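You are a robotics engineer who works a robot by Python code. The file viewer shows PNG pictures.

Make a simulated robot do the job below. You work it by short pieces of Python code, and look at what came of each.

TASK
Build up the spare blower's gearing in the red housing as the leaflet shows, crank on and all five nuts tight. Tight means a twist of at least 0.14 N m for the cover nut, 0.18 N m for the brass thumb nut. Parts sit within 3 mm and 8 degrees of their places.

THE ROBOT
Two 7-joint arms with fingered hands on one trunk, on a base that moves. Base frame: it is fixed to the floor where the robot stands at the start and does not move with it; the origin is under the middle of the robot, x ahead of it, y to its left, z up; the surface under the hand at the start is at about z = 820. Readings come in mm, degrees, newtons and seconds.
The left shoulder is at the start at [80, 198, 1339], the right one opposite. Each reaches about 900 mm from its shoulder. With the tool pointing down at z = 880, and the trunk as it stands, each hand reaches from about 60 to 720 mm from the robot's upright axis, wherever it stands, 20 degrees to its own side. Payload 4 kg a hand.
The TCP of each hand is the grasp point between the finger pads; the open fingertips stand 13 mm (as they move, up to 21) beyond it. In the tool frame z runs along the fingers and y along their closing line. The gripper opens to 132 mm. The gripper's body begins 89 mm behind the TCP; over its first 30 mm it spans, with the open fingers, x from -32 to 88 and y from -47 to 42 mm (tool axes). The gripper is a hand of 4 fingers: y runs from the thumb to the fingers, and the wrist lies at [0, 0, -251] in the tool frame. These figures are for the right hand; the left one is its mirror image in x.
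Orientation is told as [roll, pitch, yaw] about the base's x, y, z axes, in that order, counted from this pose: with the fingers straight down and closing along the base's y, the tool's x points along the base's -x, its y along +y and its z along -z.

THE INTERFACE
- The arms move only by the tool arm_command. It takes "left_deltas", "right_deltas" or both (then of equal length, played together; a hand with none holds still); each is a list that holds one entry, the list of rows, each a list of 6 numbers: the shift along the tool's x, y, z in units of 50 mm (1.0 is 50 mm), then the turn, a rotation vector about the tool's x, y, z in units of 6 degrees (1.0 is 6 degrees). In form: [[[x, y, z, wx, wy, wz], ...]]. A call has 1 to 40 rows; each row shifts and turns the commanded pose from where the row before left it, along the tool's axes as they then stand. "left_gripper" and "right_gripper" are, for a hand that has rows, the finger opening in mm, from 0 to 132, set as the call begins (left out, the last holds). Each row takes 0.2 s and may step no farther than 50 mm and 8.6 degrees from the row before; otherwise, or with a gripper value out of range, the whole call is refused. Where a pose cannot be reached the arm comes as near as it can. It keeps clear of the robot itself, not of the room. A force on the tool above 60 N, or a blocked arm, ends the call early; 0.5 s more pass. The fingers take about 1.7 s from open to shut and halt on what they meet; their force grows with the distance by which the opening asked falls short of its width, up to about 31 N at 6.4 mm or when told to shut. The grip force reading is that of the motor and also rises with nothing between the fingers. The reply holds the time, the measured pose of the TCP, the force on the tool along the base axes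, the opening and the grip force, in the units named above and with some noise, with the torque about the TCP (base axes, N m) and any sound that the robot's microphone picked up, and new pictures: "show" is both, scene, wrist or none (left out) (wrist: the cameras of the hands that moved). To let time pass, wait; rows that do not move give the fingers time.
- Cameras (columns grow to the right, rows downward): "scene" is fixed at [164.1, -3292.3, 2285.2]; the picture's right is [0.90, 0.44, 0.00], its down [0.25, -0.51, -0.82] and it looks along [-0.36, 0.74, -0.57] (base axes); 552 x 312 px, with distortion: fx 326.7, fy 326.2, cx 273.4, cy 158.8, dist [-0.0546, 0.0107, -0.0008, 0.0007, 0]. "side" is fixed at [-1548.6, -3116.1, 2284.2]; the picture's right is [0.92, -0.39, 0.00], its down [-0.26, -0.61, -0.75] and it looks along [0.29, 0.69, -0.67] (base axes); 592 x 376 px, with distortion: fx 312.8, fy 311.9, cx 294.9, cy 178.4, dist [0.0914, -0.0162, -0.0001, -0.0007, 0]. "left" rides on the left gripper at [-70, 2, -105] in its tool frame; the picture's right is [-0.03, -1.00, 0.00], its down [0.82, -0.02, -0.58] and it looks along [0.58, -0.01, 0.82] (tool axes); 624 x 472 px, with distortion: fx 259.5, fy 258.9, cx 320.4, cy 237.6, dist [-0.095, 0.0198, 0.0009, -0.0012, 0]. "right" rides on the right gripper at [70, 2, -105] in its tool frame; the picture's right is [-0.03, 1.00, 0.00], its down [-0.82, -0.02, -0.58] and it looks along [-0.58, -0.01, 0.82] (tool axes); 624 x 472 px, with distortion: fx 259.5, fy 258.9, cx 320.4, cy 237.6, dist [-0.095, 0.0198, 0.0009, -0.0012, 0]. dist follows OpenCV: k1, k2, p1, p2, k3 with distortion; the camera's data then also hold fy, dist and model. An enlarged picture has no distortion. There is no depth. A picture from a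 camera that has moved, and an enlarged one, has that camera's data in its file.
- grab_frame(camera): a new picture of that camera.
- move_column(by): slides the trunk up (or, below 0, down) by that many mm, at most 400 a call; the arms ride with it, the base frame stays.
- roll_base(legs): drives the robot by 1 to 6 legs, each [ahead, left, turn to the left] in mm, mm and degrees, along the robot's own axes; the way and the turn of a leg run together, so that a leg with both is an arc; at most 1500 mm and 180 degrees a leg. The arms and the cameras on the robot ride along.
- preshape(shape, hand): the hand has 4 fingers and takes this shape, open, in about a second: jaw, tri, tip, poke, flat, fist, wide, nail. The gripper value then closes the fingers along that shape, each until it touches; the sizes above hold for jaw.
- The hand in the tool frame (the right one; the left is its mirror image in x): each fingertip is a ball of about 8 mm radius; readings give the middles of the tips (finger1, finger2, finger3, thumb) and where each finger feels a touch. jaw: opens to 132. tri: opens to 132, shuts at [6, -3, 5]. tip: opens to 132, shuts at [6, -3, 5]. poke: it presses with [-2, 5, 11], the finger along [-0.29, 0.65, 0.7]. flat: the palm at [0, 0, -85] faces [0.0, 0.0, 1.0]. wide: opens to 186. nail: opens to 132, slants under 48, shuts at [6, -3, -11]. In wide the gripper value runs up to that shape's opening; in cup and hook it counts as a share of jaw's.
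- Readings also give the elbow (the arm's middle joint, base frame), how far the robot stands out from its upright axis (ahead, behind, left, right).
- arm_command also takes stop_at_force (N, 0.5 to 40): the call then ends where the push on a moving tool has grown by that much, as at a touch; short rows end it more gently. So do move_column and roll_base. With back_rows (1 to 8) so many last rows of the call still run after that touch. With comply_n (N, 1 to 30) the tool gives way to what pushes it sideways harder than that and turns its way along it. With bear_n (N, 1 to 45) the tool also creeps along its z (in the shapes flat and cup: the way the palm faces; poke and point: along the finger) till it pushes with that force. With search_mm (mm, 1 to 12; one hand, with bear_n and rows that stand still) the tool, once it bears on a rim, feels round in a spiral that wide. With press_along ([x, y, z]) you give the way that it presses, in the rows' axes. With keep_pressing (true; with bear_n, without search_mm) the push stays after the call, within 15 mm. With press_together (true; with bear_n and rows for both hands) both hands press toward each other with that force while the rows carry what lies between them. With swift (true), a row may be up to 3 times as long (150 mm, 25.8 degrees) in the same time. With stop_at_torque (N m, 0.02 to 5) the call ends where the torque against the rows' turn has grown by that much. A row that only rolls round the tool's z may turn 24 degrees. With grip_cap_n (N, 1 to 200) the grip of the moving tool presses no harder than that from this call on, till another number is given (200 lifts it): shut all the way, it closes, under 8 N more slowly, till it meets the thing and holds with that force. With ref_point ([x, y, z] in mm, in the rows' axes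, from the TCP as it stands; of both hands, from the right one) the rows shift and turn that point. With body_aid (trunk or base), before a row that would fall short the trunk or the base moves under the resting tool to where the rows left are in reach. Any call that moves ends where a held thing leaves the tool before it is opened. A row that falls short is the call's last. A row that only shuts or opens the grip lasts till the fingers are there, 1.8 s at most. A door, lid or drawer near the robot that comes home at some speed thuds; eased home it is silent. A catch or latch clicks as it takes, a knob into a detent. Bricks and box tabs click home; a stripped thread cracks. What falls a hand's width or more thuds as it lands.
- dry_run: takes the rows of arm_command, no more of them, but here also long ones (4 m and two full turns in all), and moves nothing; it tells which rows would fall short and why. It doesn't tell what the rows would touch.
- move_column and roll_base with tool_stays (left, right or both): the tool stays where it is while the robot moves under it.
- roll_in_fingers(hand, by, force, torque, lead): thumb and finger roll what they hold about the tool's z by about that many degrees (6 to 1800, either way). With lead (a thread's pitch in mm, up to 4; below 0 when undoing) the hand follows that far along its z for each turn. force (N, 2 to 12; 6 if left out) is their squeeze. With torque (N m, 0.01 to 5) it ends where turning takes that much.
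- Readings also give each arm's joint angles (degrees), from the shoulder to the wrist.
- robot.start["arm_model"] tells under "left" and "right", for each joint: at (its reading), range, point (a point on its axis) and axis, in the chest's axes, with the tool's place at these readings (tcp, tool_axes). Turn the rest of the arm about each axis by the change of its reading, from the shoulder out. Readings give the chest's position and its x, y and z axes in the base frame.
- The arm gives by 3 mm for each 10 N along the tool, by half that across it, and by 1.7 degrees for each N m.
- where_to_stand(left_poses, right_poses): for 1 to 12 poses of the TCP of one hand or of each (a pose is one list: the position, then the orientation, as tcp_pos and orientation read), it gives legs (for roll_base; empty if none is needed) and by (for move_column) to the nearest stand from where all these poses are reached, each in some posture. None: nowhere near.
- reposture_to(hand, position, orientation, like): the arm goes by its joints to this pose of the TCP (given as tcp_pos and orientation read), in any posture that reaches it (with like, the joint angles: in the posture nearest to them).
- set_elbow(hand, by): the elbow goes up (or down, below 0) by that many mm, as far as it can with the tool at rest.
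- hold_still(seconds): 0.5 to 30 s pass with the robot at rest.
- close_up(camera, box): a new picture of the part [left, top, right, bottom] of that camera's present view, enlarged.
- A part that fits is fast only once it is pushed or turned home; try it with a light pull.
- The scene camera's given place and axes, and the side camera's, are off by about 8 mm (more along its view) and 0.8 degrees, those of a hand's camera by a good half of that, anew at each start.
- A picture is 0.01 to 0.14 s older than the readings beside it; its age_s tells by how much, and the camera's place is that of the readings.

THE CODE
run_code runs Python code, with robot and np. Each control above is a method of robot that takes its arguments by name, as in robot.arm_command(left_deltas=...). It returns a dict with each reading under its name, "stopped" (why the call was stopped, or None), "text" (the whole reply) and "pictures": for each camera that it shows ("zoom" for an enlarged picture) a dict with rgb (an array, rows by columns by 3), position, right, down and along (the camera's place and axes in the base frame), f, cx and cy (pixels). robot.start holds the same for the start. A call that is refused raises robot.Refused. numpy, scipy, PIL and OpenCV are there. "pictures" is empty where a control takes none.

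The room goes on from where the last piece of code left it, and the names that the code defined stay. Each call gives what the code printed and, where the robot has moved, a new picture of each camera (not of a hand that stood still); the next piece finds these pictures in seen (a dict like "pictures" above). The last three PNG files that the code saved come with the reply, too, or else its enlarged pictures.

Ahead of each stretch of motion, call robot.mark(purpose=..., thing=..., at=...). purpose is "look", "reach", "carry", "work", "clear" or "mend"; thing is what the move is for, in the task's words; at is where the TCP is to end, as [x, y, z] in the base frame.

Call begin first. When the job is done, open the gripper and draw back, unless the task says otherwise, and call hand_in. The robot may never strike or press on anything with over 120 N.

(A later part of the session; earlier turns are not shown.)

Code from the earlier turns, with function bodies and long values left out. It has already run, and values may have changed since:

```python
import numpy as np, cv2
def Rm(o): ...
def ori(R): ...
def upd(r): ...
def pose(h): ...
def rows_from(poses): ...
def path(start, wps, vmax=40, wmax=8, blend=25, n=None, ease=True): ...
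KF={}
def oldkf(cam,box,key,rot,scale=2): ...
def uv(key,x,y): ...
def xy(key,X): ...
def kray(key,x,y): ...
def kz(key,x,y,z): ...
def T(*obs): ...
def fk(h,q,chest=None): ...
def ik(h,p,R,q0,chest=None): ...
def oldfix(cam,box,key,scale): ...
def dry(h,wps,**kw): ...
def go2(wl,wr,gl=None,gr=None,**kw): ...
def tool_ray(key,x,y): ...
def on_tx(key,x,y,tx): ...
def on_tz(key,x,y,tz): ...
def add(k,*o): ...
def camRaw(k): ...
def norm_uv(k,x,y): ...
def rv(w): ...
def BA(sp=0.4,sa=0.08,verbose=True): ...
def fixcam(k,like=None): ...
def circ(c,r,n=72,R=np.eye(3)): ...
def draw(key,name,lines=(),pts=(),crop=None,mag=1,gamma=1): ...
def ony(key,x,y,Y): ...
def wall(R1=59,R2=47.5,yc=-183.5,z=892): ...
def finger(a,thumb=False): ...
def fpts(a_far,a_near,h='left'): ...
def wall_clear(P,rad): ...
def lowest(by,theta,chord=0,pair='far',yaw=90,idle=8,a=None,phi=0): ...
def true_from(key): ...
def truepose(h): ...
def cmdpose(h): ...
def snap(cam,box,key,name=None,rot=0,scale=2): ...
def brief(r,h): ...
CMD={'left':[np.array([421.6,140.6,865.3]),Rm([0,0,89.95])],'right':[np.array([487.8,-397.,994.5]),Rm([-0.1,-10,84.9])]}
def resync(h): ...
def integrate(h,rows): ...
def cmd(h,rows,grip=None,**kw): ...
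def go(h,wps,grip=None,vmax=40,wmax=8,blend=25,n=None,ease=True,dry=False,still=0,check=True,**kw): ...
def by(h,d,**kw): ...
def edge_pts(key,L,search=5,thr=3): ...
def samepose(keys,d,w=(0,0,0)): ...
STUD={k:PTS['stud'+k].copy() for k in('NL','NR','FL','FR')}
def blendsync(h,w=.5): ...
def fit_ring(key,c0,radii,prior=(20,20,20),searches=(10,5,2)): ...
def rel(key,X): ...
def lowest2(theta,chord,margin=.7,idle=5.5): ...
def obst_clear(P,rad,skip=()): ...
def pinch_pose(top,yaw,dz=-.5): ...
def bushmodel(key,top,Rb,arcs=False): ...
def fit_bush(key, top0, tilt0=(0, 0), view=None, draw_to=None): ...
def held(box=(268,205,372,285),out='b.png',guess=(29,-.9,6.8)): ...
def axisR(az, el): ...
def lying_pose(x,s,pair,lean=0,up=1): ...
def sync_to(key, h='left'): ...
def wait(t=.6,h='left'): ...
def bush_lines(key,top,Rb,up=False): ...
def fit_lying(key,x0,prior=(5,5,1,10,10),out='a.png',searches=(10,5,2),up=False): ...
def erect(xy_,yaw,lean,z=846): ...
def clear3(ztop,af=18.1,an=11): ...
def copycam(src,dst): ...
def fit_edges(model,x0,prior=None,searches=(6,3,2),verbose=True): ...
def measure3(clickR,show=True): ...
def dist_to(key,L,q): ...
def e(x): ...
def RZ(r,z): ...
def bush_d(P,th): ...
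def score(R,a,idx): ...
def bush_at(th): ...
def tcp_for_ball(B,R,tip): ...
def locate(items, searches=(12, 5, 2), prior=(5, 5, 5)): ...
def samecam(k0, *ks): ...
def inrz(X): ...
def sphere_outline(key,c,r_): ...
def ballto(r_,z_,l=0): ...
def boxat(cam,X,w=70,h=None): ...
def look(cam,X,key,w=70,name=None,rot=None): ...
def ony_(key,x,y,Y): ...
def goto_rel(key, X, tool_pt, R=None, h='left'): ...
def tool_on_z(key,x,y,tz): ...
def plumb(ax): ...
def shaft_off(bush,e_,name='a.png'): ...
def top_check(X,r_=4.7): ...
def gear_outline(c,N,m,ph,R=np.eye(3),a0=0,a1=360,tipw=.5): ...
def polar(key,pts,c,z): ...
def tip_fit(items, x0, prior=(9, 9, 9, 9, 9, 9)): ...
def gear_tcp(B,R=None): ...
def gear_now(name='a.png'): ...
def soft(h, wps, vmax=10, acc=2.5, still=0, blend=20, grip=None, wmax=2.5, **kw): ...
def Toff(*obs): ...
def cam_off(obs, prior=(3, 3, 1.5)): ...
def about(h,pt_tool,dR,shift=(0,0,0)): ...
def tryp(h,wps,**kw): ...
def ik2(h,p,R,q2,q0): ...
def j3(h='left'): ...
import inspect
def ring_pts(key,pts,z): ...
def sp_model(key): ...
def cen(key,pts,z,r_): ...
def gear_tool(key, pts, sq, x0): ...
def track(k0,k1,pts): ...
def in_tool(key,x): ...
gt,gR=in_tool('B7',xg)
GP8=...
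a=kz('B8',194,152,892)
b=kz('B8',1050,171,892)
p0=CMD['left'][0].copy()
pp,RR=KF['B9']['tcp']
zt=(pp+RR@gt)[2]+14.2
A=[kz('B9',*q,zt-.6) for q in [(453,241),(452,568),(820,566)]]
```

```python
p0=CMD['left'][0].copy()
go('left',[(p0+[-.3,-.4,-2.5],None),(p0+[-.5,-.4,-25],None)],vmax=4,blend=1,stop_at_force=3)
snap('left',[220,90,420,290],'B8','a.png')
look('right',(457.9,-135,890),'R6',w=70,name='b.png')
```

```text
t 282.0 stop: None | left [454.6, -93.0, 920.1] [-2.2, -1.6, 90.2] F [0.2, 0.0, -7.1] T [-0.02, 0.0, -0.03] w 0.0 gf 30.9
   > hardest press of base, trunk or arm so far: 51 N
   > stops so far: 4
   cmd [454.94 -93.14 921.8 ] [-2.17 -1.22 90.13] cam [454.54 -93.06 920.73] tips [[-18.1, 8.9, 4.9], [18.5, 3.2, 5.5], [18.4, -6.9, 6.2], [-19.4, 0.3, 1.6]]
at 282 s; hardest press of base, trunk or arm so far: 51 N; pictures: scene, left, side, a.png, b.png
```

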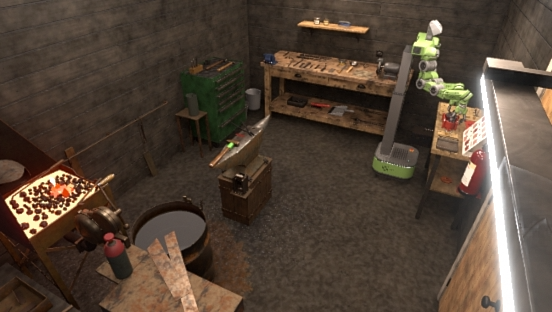

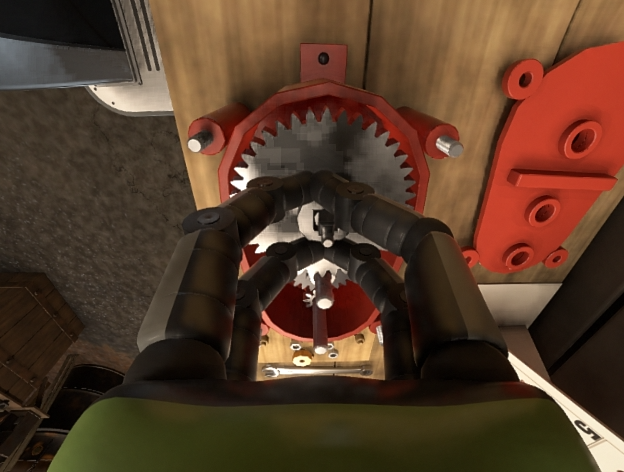

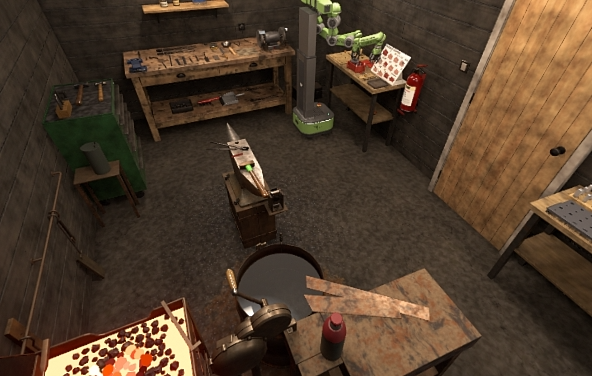

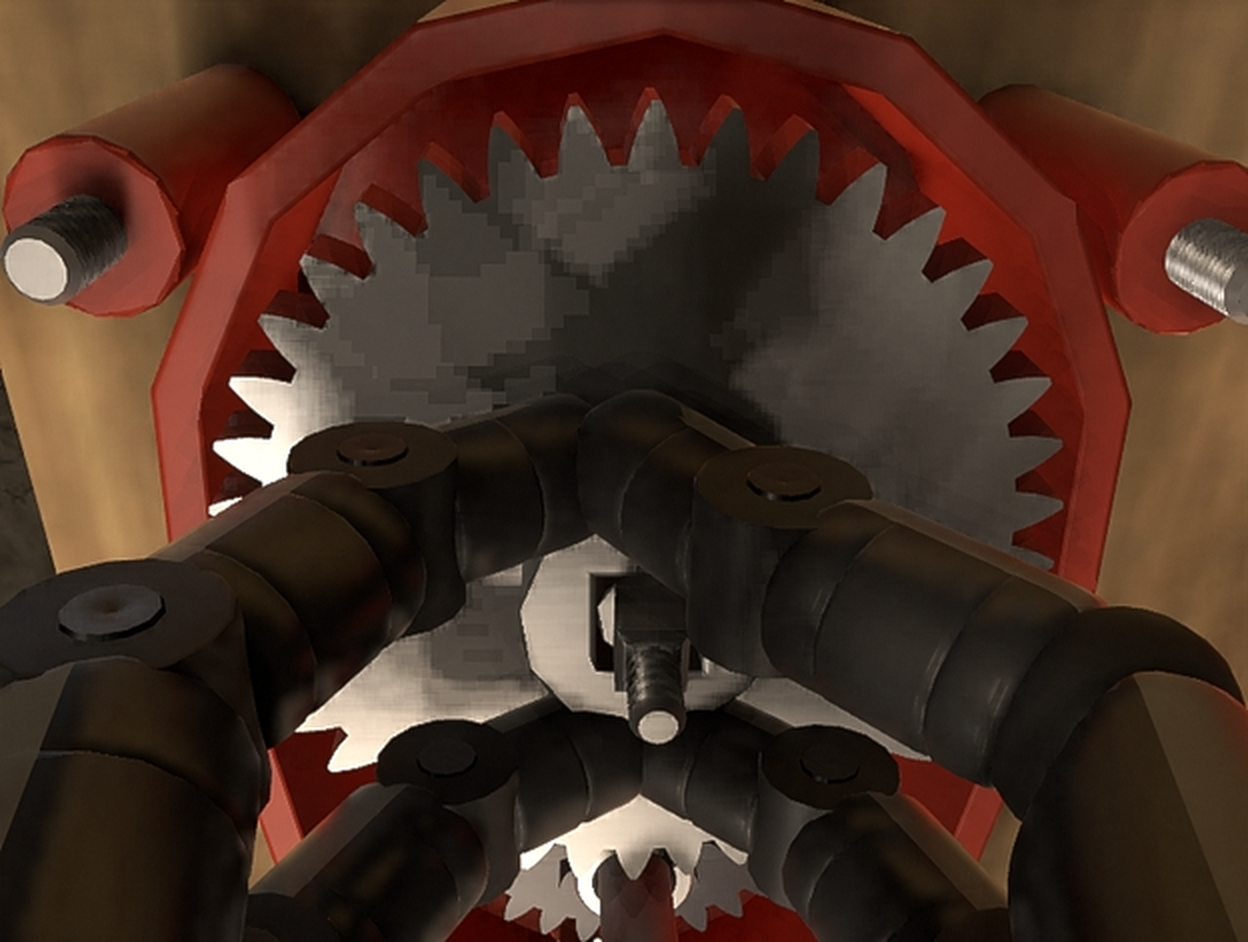

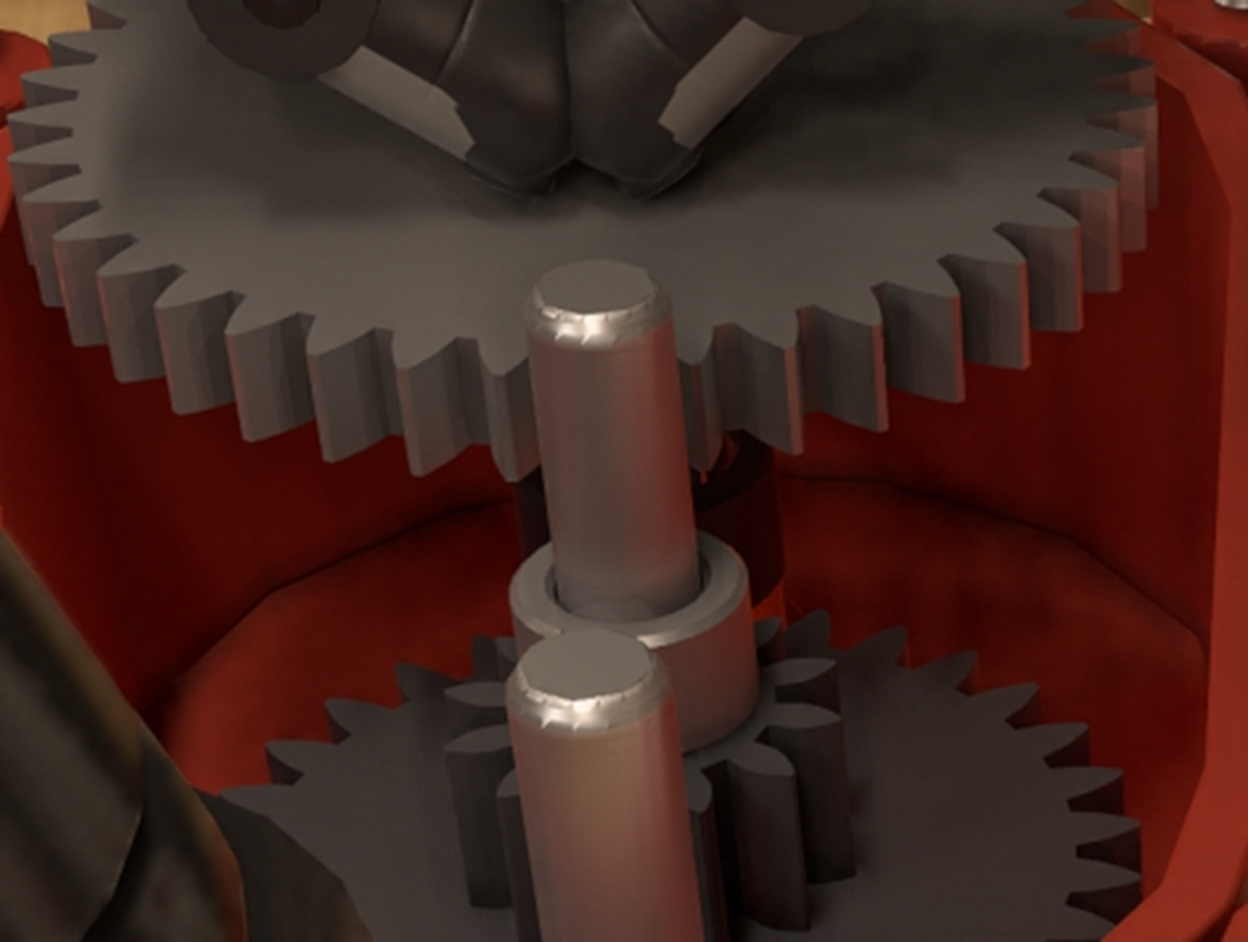

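```python
pp,RR=KF['B8']['tcp']
xg=gear_tool('B8',GP8,[(588,572),(707,673)],np.r_[pp+[1,0,-16],0,0,0])
snap('left',[295,262,350,317],'B9','a.png')
print('studs',kz('B8',36,269,909.4),kz('B8',96,225,892))
```

```text
fit [456.96 -92.57 903.88   0.25   0.55   0.24] rms 1.8 tool [ 0.05 -1.83 16.93]
studs [394.13 -55.86 909.4 ] [394.52 -55.42 892.  ]
at 282 s; hardest press of base, trunk or arm so far: 51 N; pictures: a.png
```

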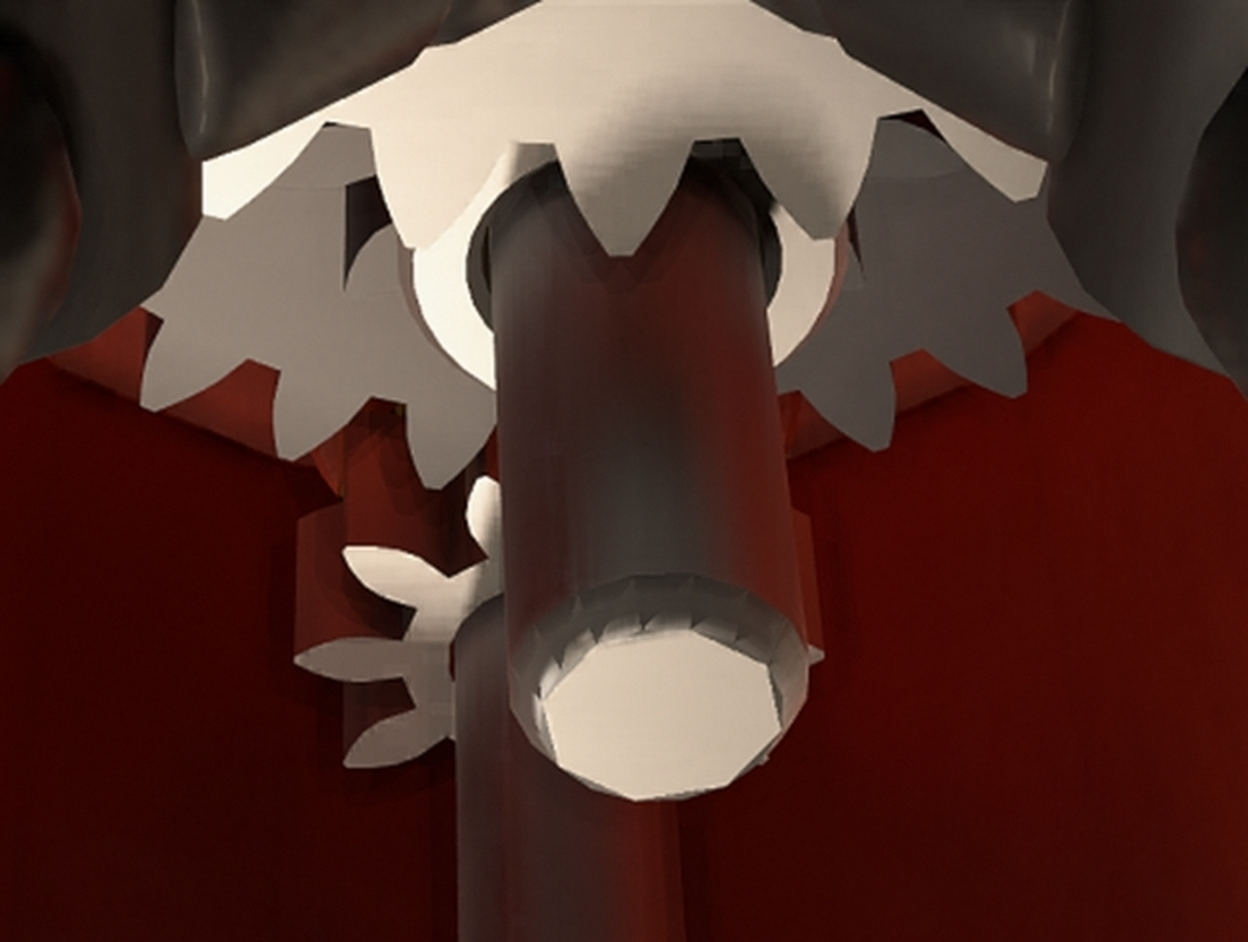

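```python
print('tooth',kz('B9',621,256,903.7),kz('B9',424,247,903.7),kz('B9',824,238,903.7))
print('spacer',kz('B9',413,265,890.7),kz('B9',835,245,890.7))
print('shaft top',kz('B9',661,712,917.1))
print('pinion teeth',kz('B9',345,291,879.3),kz('B9',862,288,879.3))
xc2=tip_fit([('B9',np.array([(345,291),(862,288)]),17.5,12,15,0),('B9',np.array([(148,408),(287,460),(434,489),(882,449),(1020,396)]),42.5,32,0,-15.8)],np.array([457.9,-157.8,879.3,0,0,0.5]),prior=(9,9,.3,.3,.3,.3))
```

```text
tooth [ 457.36 -145.25  903.7 ] [ 449.43 -144.65  903.7 ] [ 465.52 -144.38  903.7 ]
spacer [ 449.13 -157.78  890.7 ] [ 467.82 -156.84  890.7 ]
shaft top [ 458.65 -156.98  917.1 ]
pinion teeth [ 445.99 -170.09  879.3 ] [ 470.9  -170.24  879.3 ]
   fit [ 458.36 -157.84  879.27   -0.26   -0.3     0.56] rms px 1.3
at 282 s; hardest press of base, trunk or arm so far: 51 N; pictures: none, as the robot has not moved
```

```python
p0=CMD['left'][0].copy()
go('left',[(p0+[.9,0,-2.5],None),(p0+[.9,0,-12.5],None)],vmax=3.5,blend=1,stop_at_force=3)
snap('left',[220,90,420,290],'B8','b.png');pp,RR=KF['B8']['tcp']
snap('left',[295,255,355,315],'B9','a.png');print(pp+RR@gt)
```

```text
t 283.4 stop: None | left [455.2, -93.9, 909.0] [-2.2, -1.5, 90.2] F [0.1, -0.4, -6.2] T [0.0, -0.01, 0.01] w 0.0 gf 31.4
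   > hardest press of base, trunk or arm so far: 51 N
   > stops so far: 4
   cmd [455.84 -93.14 909.3 ] [-2.17 -1.22 90.13] cam [456.19 -92.13 907.4 ] tips [[-18.1, 8.9, 4.9], [18.5, 3.2, 5.5], [18.4, -6.9, 6.2], [-19.4, 0.3, 1.6]]
[458.56 -91.61 890.61]
at 283 s; hardest press of base, trunk or arm so far: 51 N; pictures: scene, left, side, b.png, a.png
```

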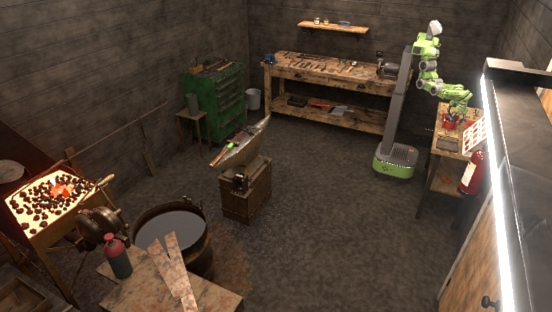

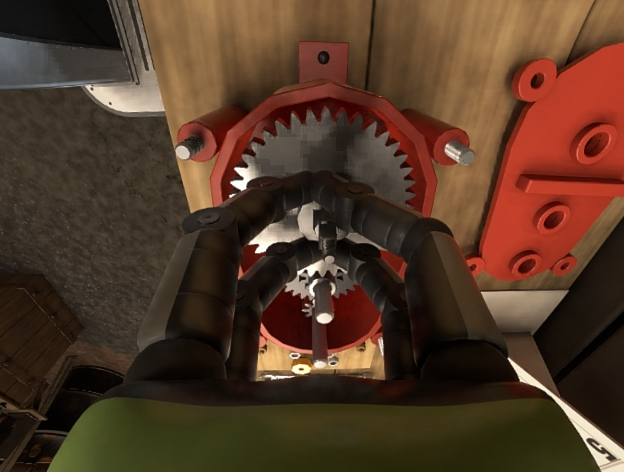

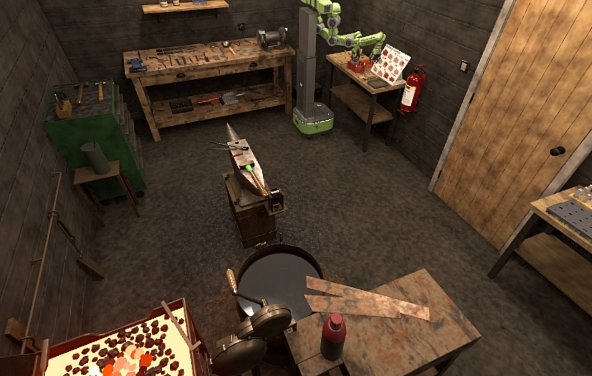

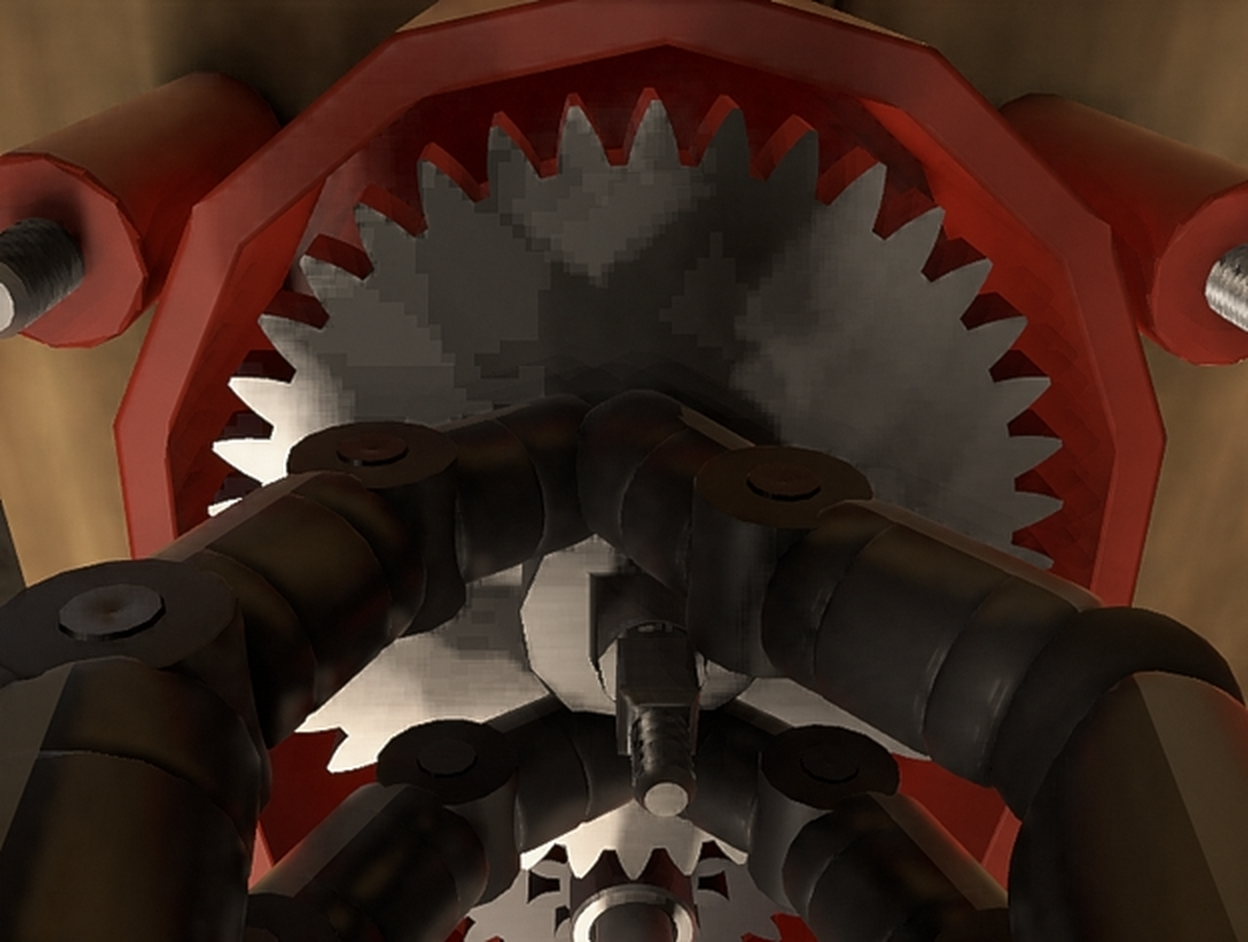

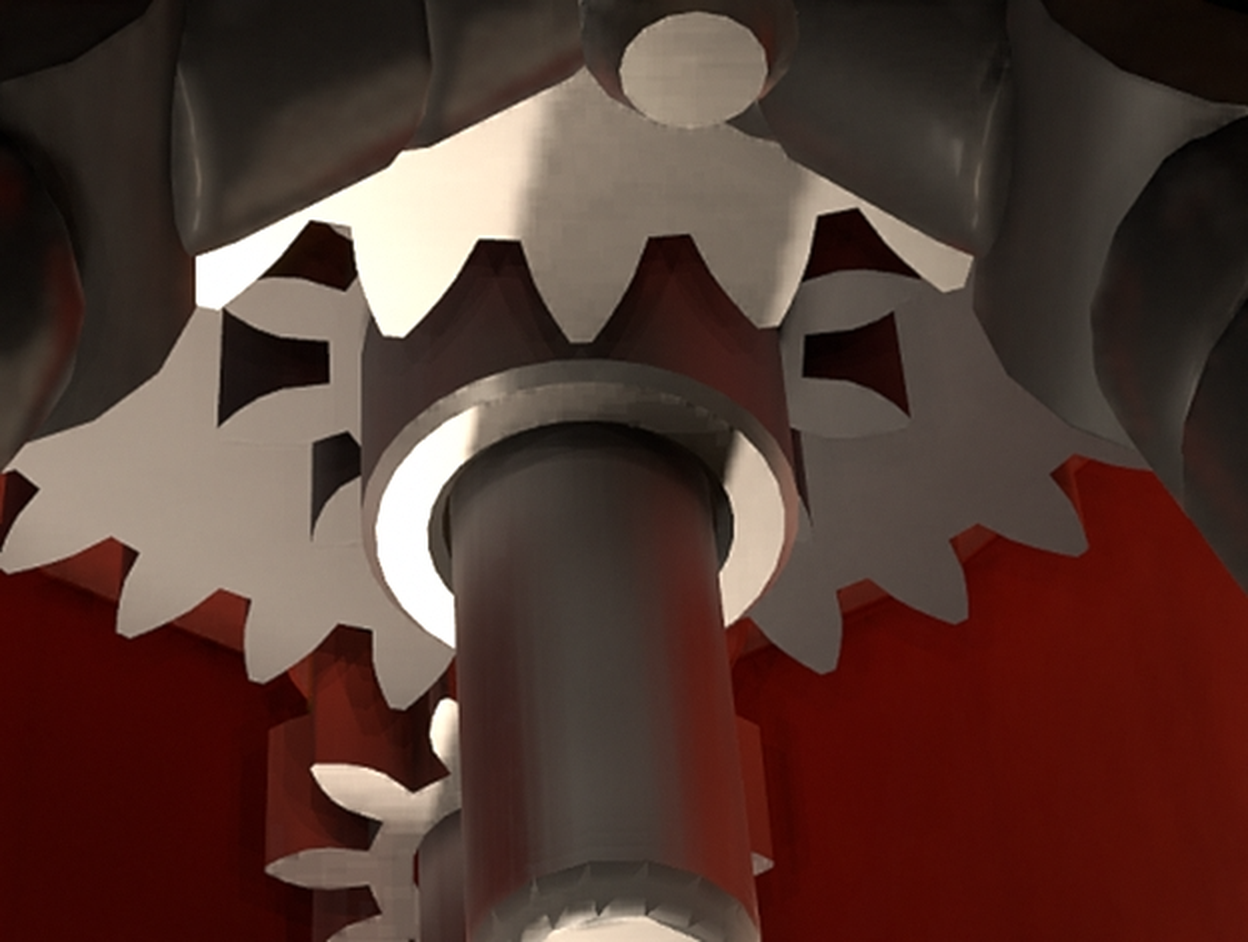

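```python
print('tooth',kz('B9',582,342,890.6))
xc2=tip_fit([('B9',np.array([(220,428),(222,305),(313,543),(910,418),(811,530)]),17.5,12,15,0),('B9',np.array([(6,567),(124,636),(256,683),(396,709),(828,672),(960,622),(1082,552)]),42.5,32,0,-15.8)],np.array([457.9,-157.8,879.3,0,0,0.5]),prior=(9,9,.3,.3,.3,.3))
```

```text
tooth [ 459.01 -144.03  890.6 ]
   fit [ 459.37 -156.92  877.65   -0.33   -0.06    0.37] rms px 3.9
at 283 s; hardest press of base, trunk or arm so far: 51 N; pictures: none, as the robot has not moved
```

```python
p0=CMD['left'][0].copy()
go('left',[(p0+[.1,0,-17],None)],vmax=3,stop_at_force=4)
snap('left',[220,90,420,290],'B8','b.png');pp,RR=KF['B8']['tcp']
snap('left',[295,255,355,315],'B9','a.png');print(pp+RR@gt)
```

```text
t 285.6 stop: stopped in row 8 (left hand): the force on the tool changed by as much as was asked; the commanded pose now lies on the row's line, as far along as the tool got | left [455.0, -92.7, 893.3] [-2.1, -1.6, 90.1] F [0.7, 1.1, -5.2] T [-0.05, -0.02, 0.01] w 0.0 gf 30.8
   > hardest press of base, trunk or arm so far: 51 N
   > stops so far: 4
   > stopped in row 8 (left hand): the force on the tool changed by as much as was asked; the commanded pose now lies on the row's line, as far along as the tool got
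   resynced
   cmd [454.84 -92.57 893.59] [-2.1 -1.6 90.1] cam [454.47 -92.26 894.26] tips [[-18.1, 8.9, 4.9], [18.5, 3.2, 5.5], [18.4, -6.9, 6.2], [-19.4, 0.3, 1.6]]
[456.84 -91.78 877.46]
at 286 s; hardest press of base, trunk or arm so far: 51 N; pictures: scene, left, side, b.png, a.png
```

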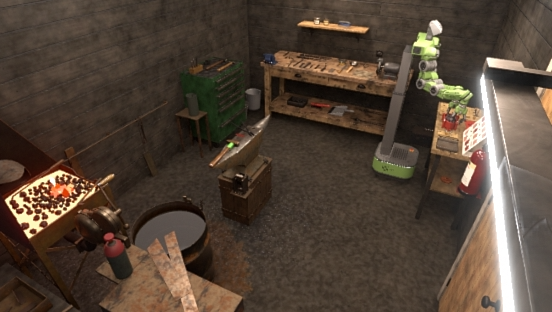

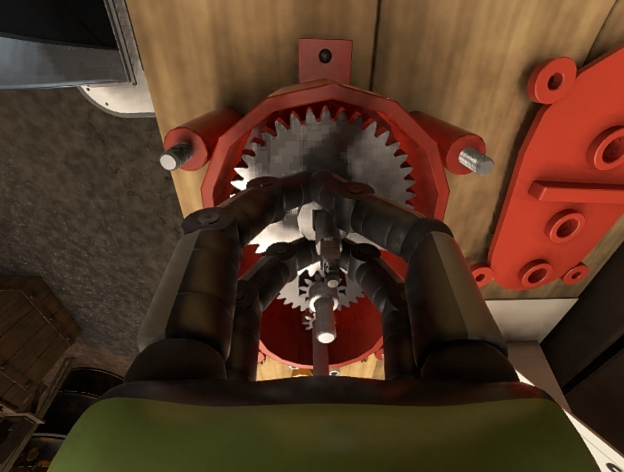

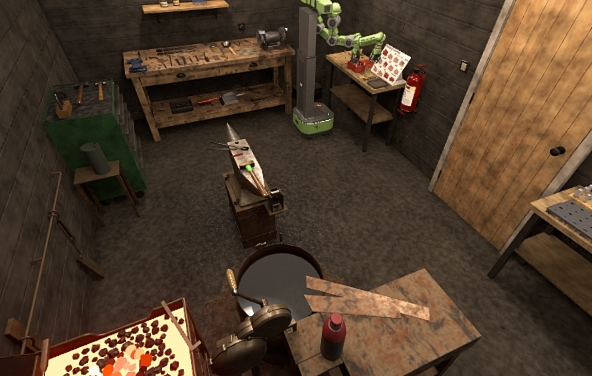

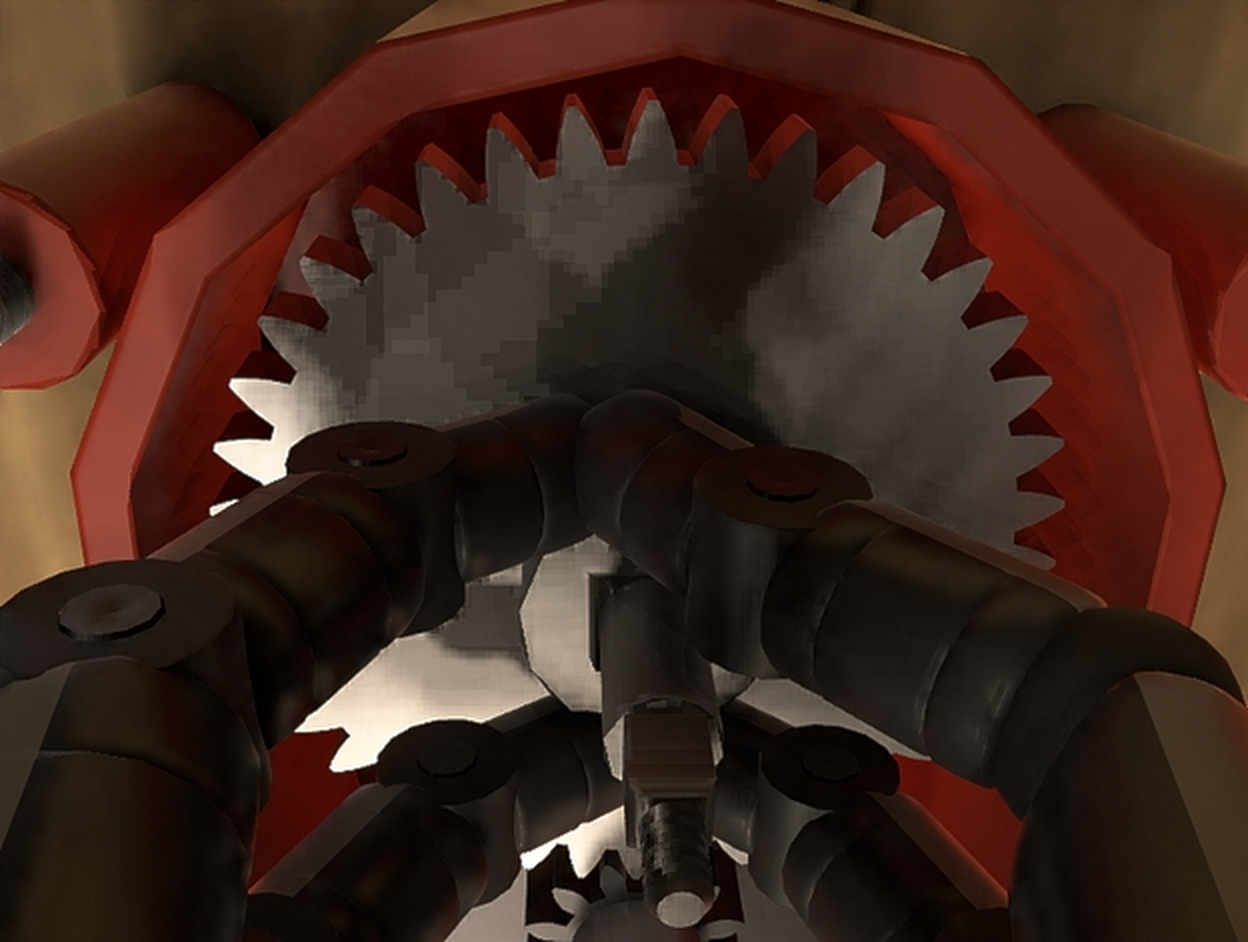

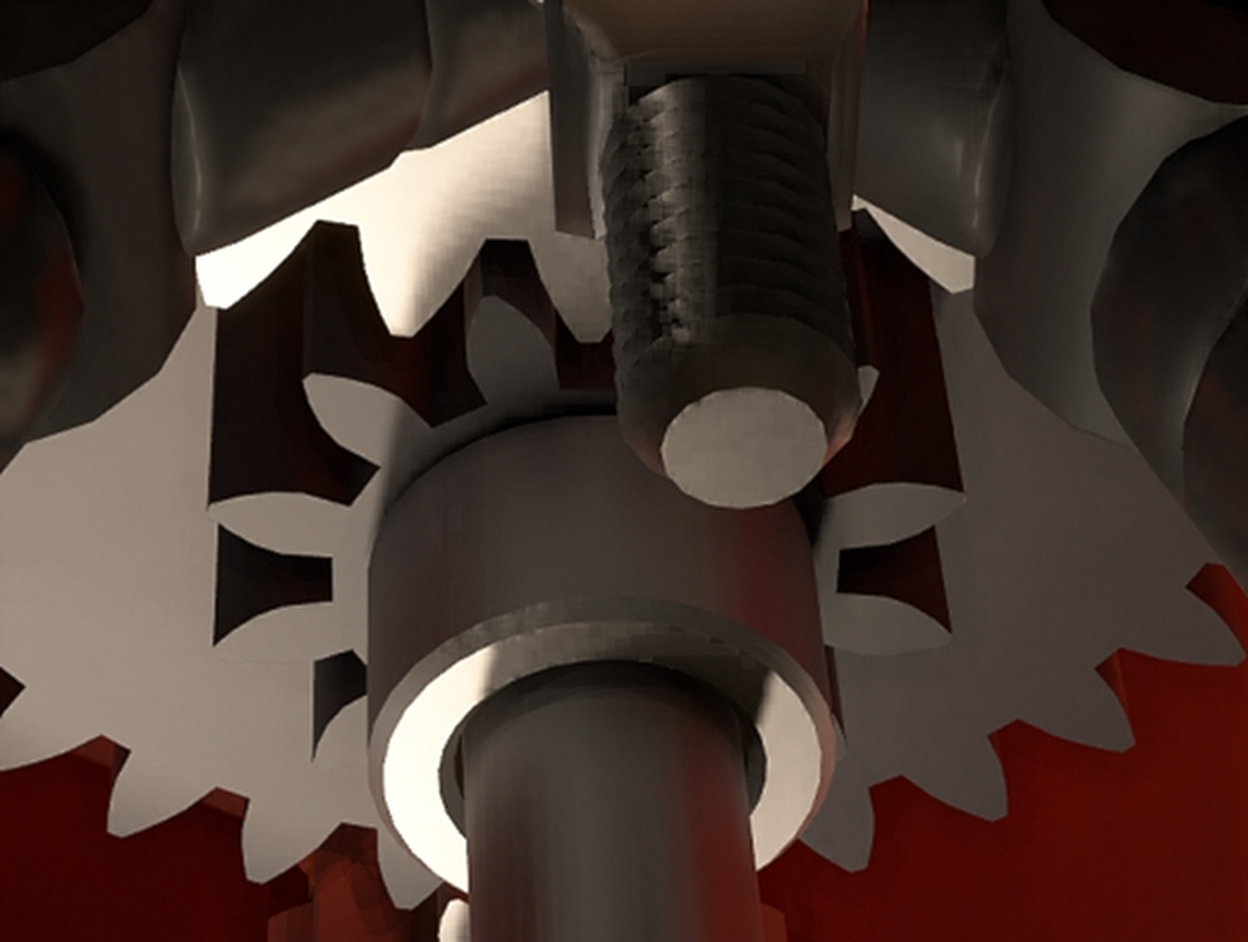

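```python
robot.mark(purpose='clear',thing='big gear',at=[456,-92,960])
rows=[[0.]*6]+rows_from(path(CMD['left'],[((455.3,-92.5,915),None),((456,-92,962),[0,0,90])],26,8,8))
cmd('left',rows,grip=18)
snap('left',[200,70,440,310],'B10','a.png')
snap('left',[420,30,624,260],'CV1','b.png')
look('right',(457.9,-135,885),'R6',w=70,name='c.png')
```

```text
t 287.9 stop: None | left [456.4, -91.2, 962.2] [-0.2, 0.2, 90.1] F [-1.4, 0.6, -0.9] T [0.0, -0.05, 0.02] w 18.6 gf 0.2
   > hardest press of base, trunk or arm so far: 51 N
   > stops so far: 4
   cmd [456. -92. 962.] [ 0.  0. 90.] cam [456.39 -91.48 962.48] tips [[-17.9, 16.8, 4.5], [17.5, 16.5, 5.0], [18.4, -17.6, 5.4], [-18.5, -17.3, 5.2]]
at 288 s; hardest press of base, trunk or arm so far: 51 N; pictures: scene, left, side, a.png, b.png, c.png
```

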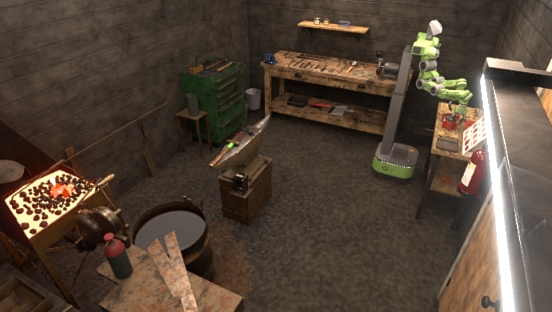

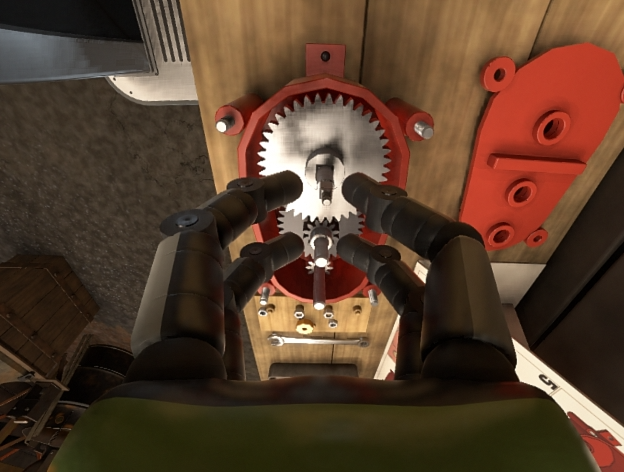

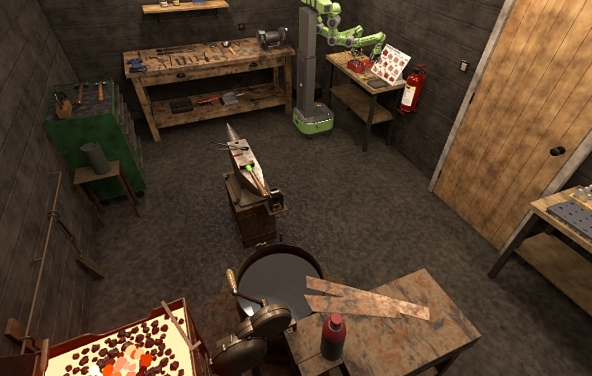

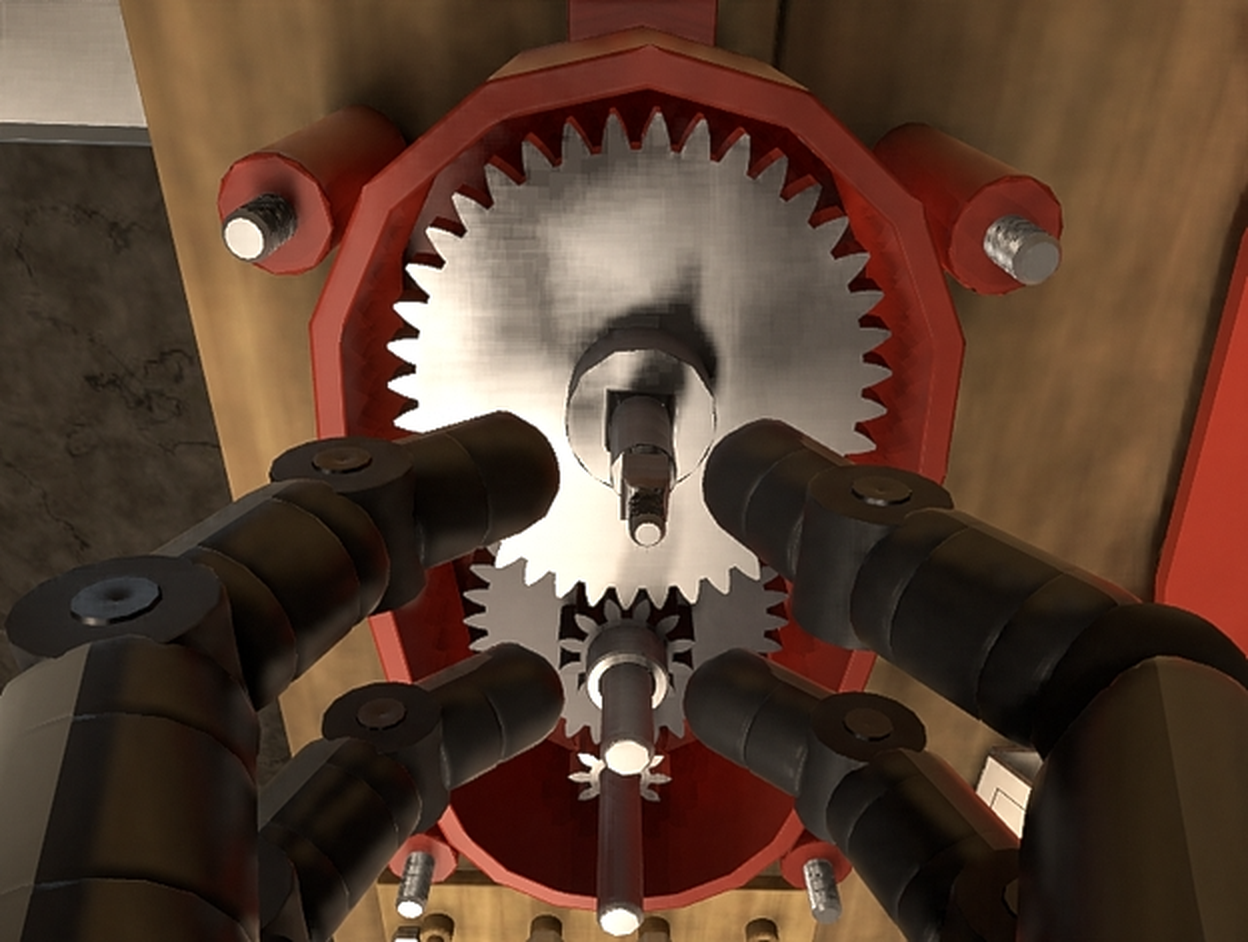

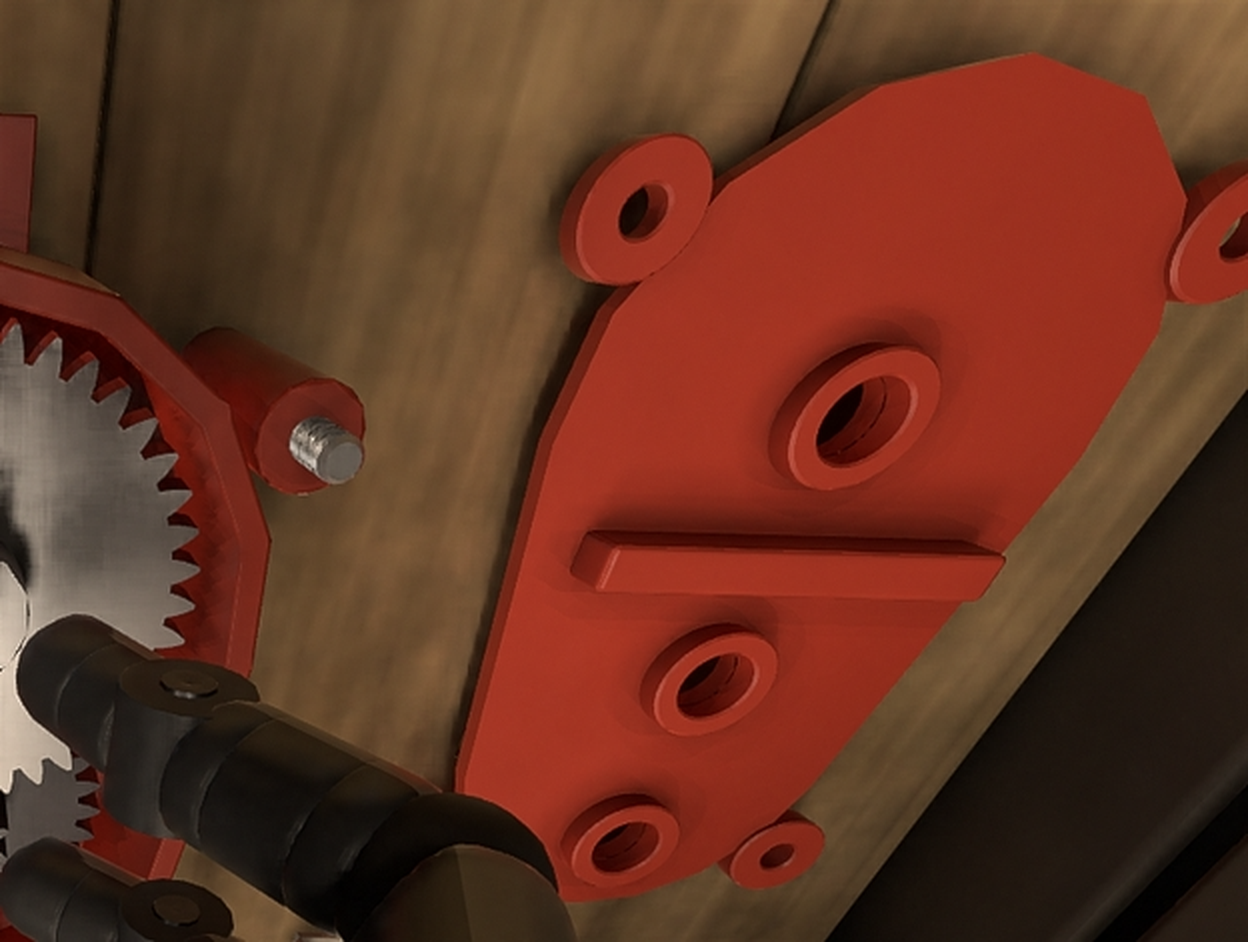

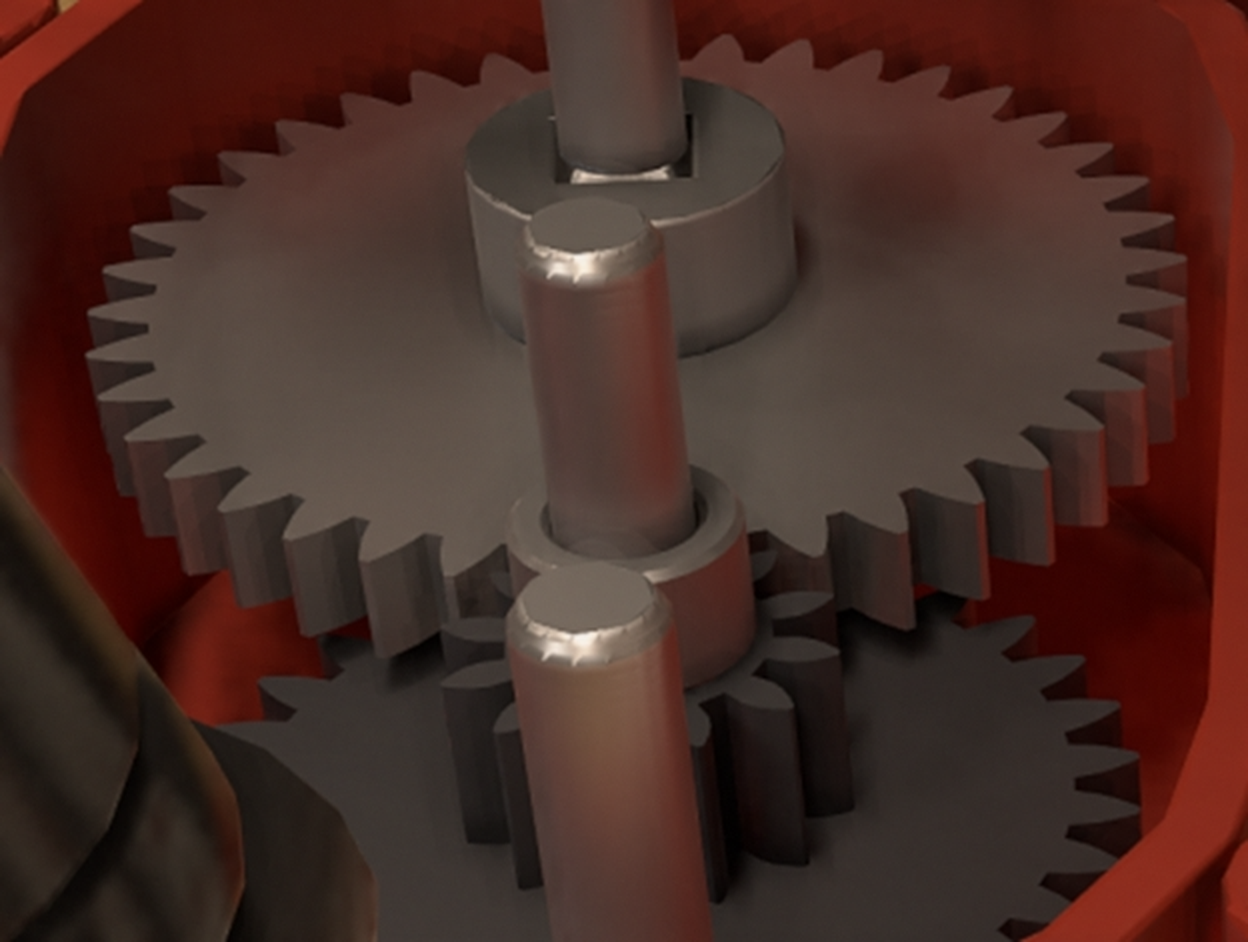

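```python
print('studs',kz('B10',244,238,909.4),kz('B10',1039,259,909.4),kz('B10',412,907,909.4),kz('B10',827,912,909.4))
print('shafts',kz('B10',648,533,937),kz('B10',627,757,917.1),kz('B10',622,920,917.5))
print('ears',kz('CV1',644,210,841.7),kz('CV1',778,854,841.7))
print('boss',kz('CV1',864,416,846),kz('CV1',715,682,846),kz('CV1',625,846,846))
for zb in (840,841.2):
  for b_,t_ in [((572,568),(600,592)),((590,531),(616,546)),((975,540),(1005,558))]:
    B=kz('CV1',*b_,zb);o,d=kray('CV1',*t_);s=((B-o)[:2]@d[:2])/(d[:2]@d[:2]);print(zb,B,o+d*s)
print([kz('CV1',*q,852) for q in [(600,592),(616,546),(1005,558),(978,601)]])
for z in (846,): print(ring_pts('CV1',[(787,450),(830,488),(900,455),(941,385),(900,346),(830,375)],z),ring_pts('CV1',[(816,440),(838,463),(885,442),(911,395),(890,375),(845,392)],z))
print(ring_pts('CV1',[(620,225),(633,241),(660,222),(668,197),(655,183),(630,197)],841.7),ring_pts('CV1',[(577,245),(605,285),(680,250),(712,175),(680,135),(610,170)],841.7))
look('right',(664,-100,845),'CV2',w=130,name='a.png')
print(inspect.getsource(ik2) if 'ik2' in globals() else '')
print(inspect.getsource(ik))
```

```text
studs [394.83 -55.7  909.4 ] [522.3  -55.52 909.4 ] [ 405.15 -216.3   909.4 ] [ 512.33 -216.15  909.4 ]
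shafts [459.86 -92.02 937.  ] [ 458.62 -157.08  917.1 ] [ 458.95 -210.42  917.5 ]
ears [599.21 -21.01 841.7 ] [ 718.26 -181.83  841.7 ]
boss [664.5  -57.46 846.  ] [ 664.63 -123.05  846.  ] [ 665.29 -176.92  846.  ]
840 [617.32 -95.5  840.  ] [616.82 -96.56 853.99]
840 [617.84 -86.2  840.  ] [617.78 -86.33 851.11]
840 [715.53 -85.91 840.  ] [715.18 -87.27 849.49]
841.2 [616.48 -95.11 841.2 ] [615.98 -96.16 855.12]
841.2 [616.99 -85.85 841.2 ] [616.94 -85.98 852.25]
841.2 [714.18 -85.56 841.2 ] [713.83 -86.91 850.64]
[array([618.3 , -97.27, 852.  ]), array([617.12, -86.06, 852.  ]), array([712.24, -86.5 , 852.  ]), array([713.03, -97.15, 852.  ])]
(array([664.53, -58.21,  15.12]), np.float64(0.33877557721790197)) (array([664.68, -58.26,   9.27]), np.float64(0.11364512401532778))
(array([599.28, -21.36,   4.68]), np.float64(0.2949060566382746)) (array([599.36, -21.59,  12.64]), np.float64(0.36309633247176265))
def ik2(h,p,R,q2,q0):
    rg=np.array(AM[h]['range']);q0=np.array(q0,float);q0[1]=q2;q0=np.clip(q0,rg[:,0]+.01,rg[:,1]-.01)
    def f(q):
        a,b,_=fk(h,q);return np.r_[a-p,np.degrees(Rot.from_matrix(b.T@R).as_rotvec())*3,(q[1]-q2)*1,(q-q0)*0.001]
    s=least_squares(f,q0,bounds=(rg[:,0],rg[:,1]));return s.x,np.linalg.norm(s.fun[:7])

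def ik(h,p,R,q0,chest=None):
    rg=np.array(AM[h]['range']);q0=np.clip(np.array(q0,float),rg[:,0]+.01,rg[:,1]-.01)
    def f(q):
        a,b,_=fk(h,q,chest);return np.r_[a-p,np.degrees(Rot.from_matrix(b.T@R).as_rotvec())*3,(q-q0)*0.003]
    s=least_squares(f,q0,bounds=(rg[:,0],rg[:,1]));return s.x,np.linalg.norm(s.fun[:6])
at 288 s; hardest press of base, trunk or arm so far: 51 N; pictures: a.png
```

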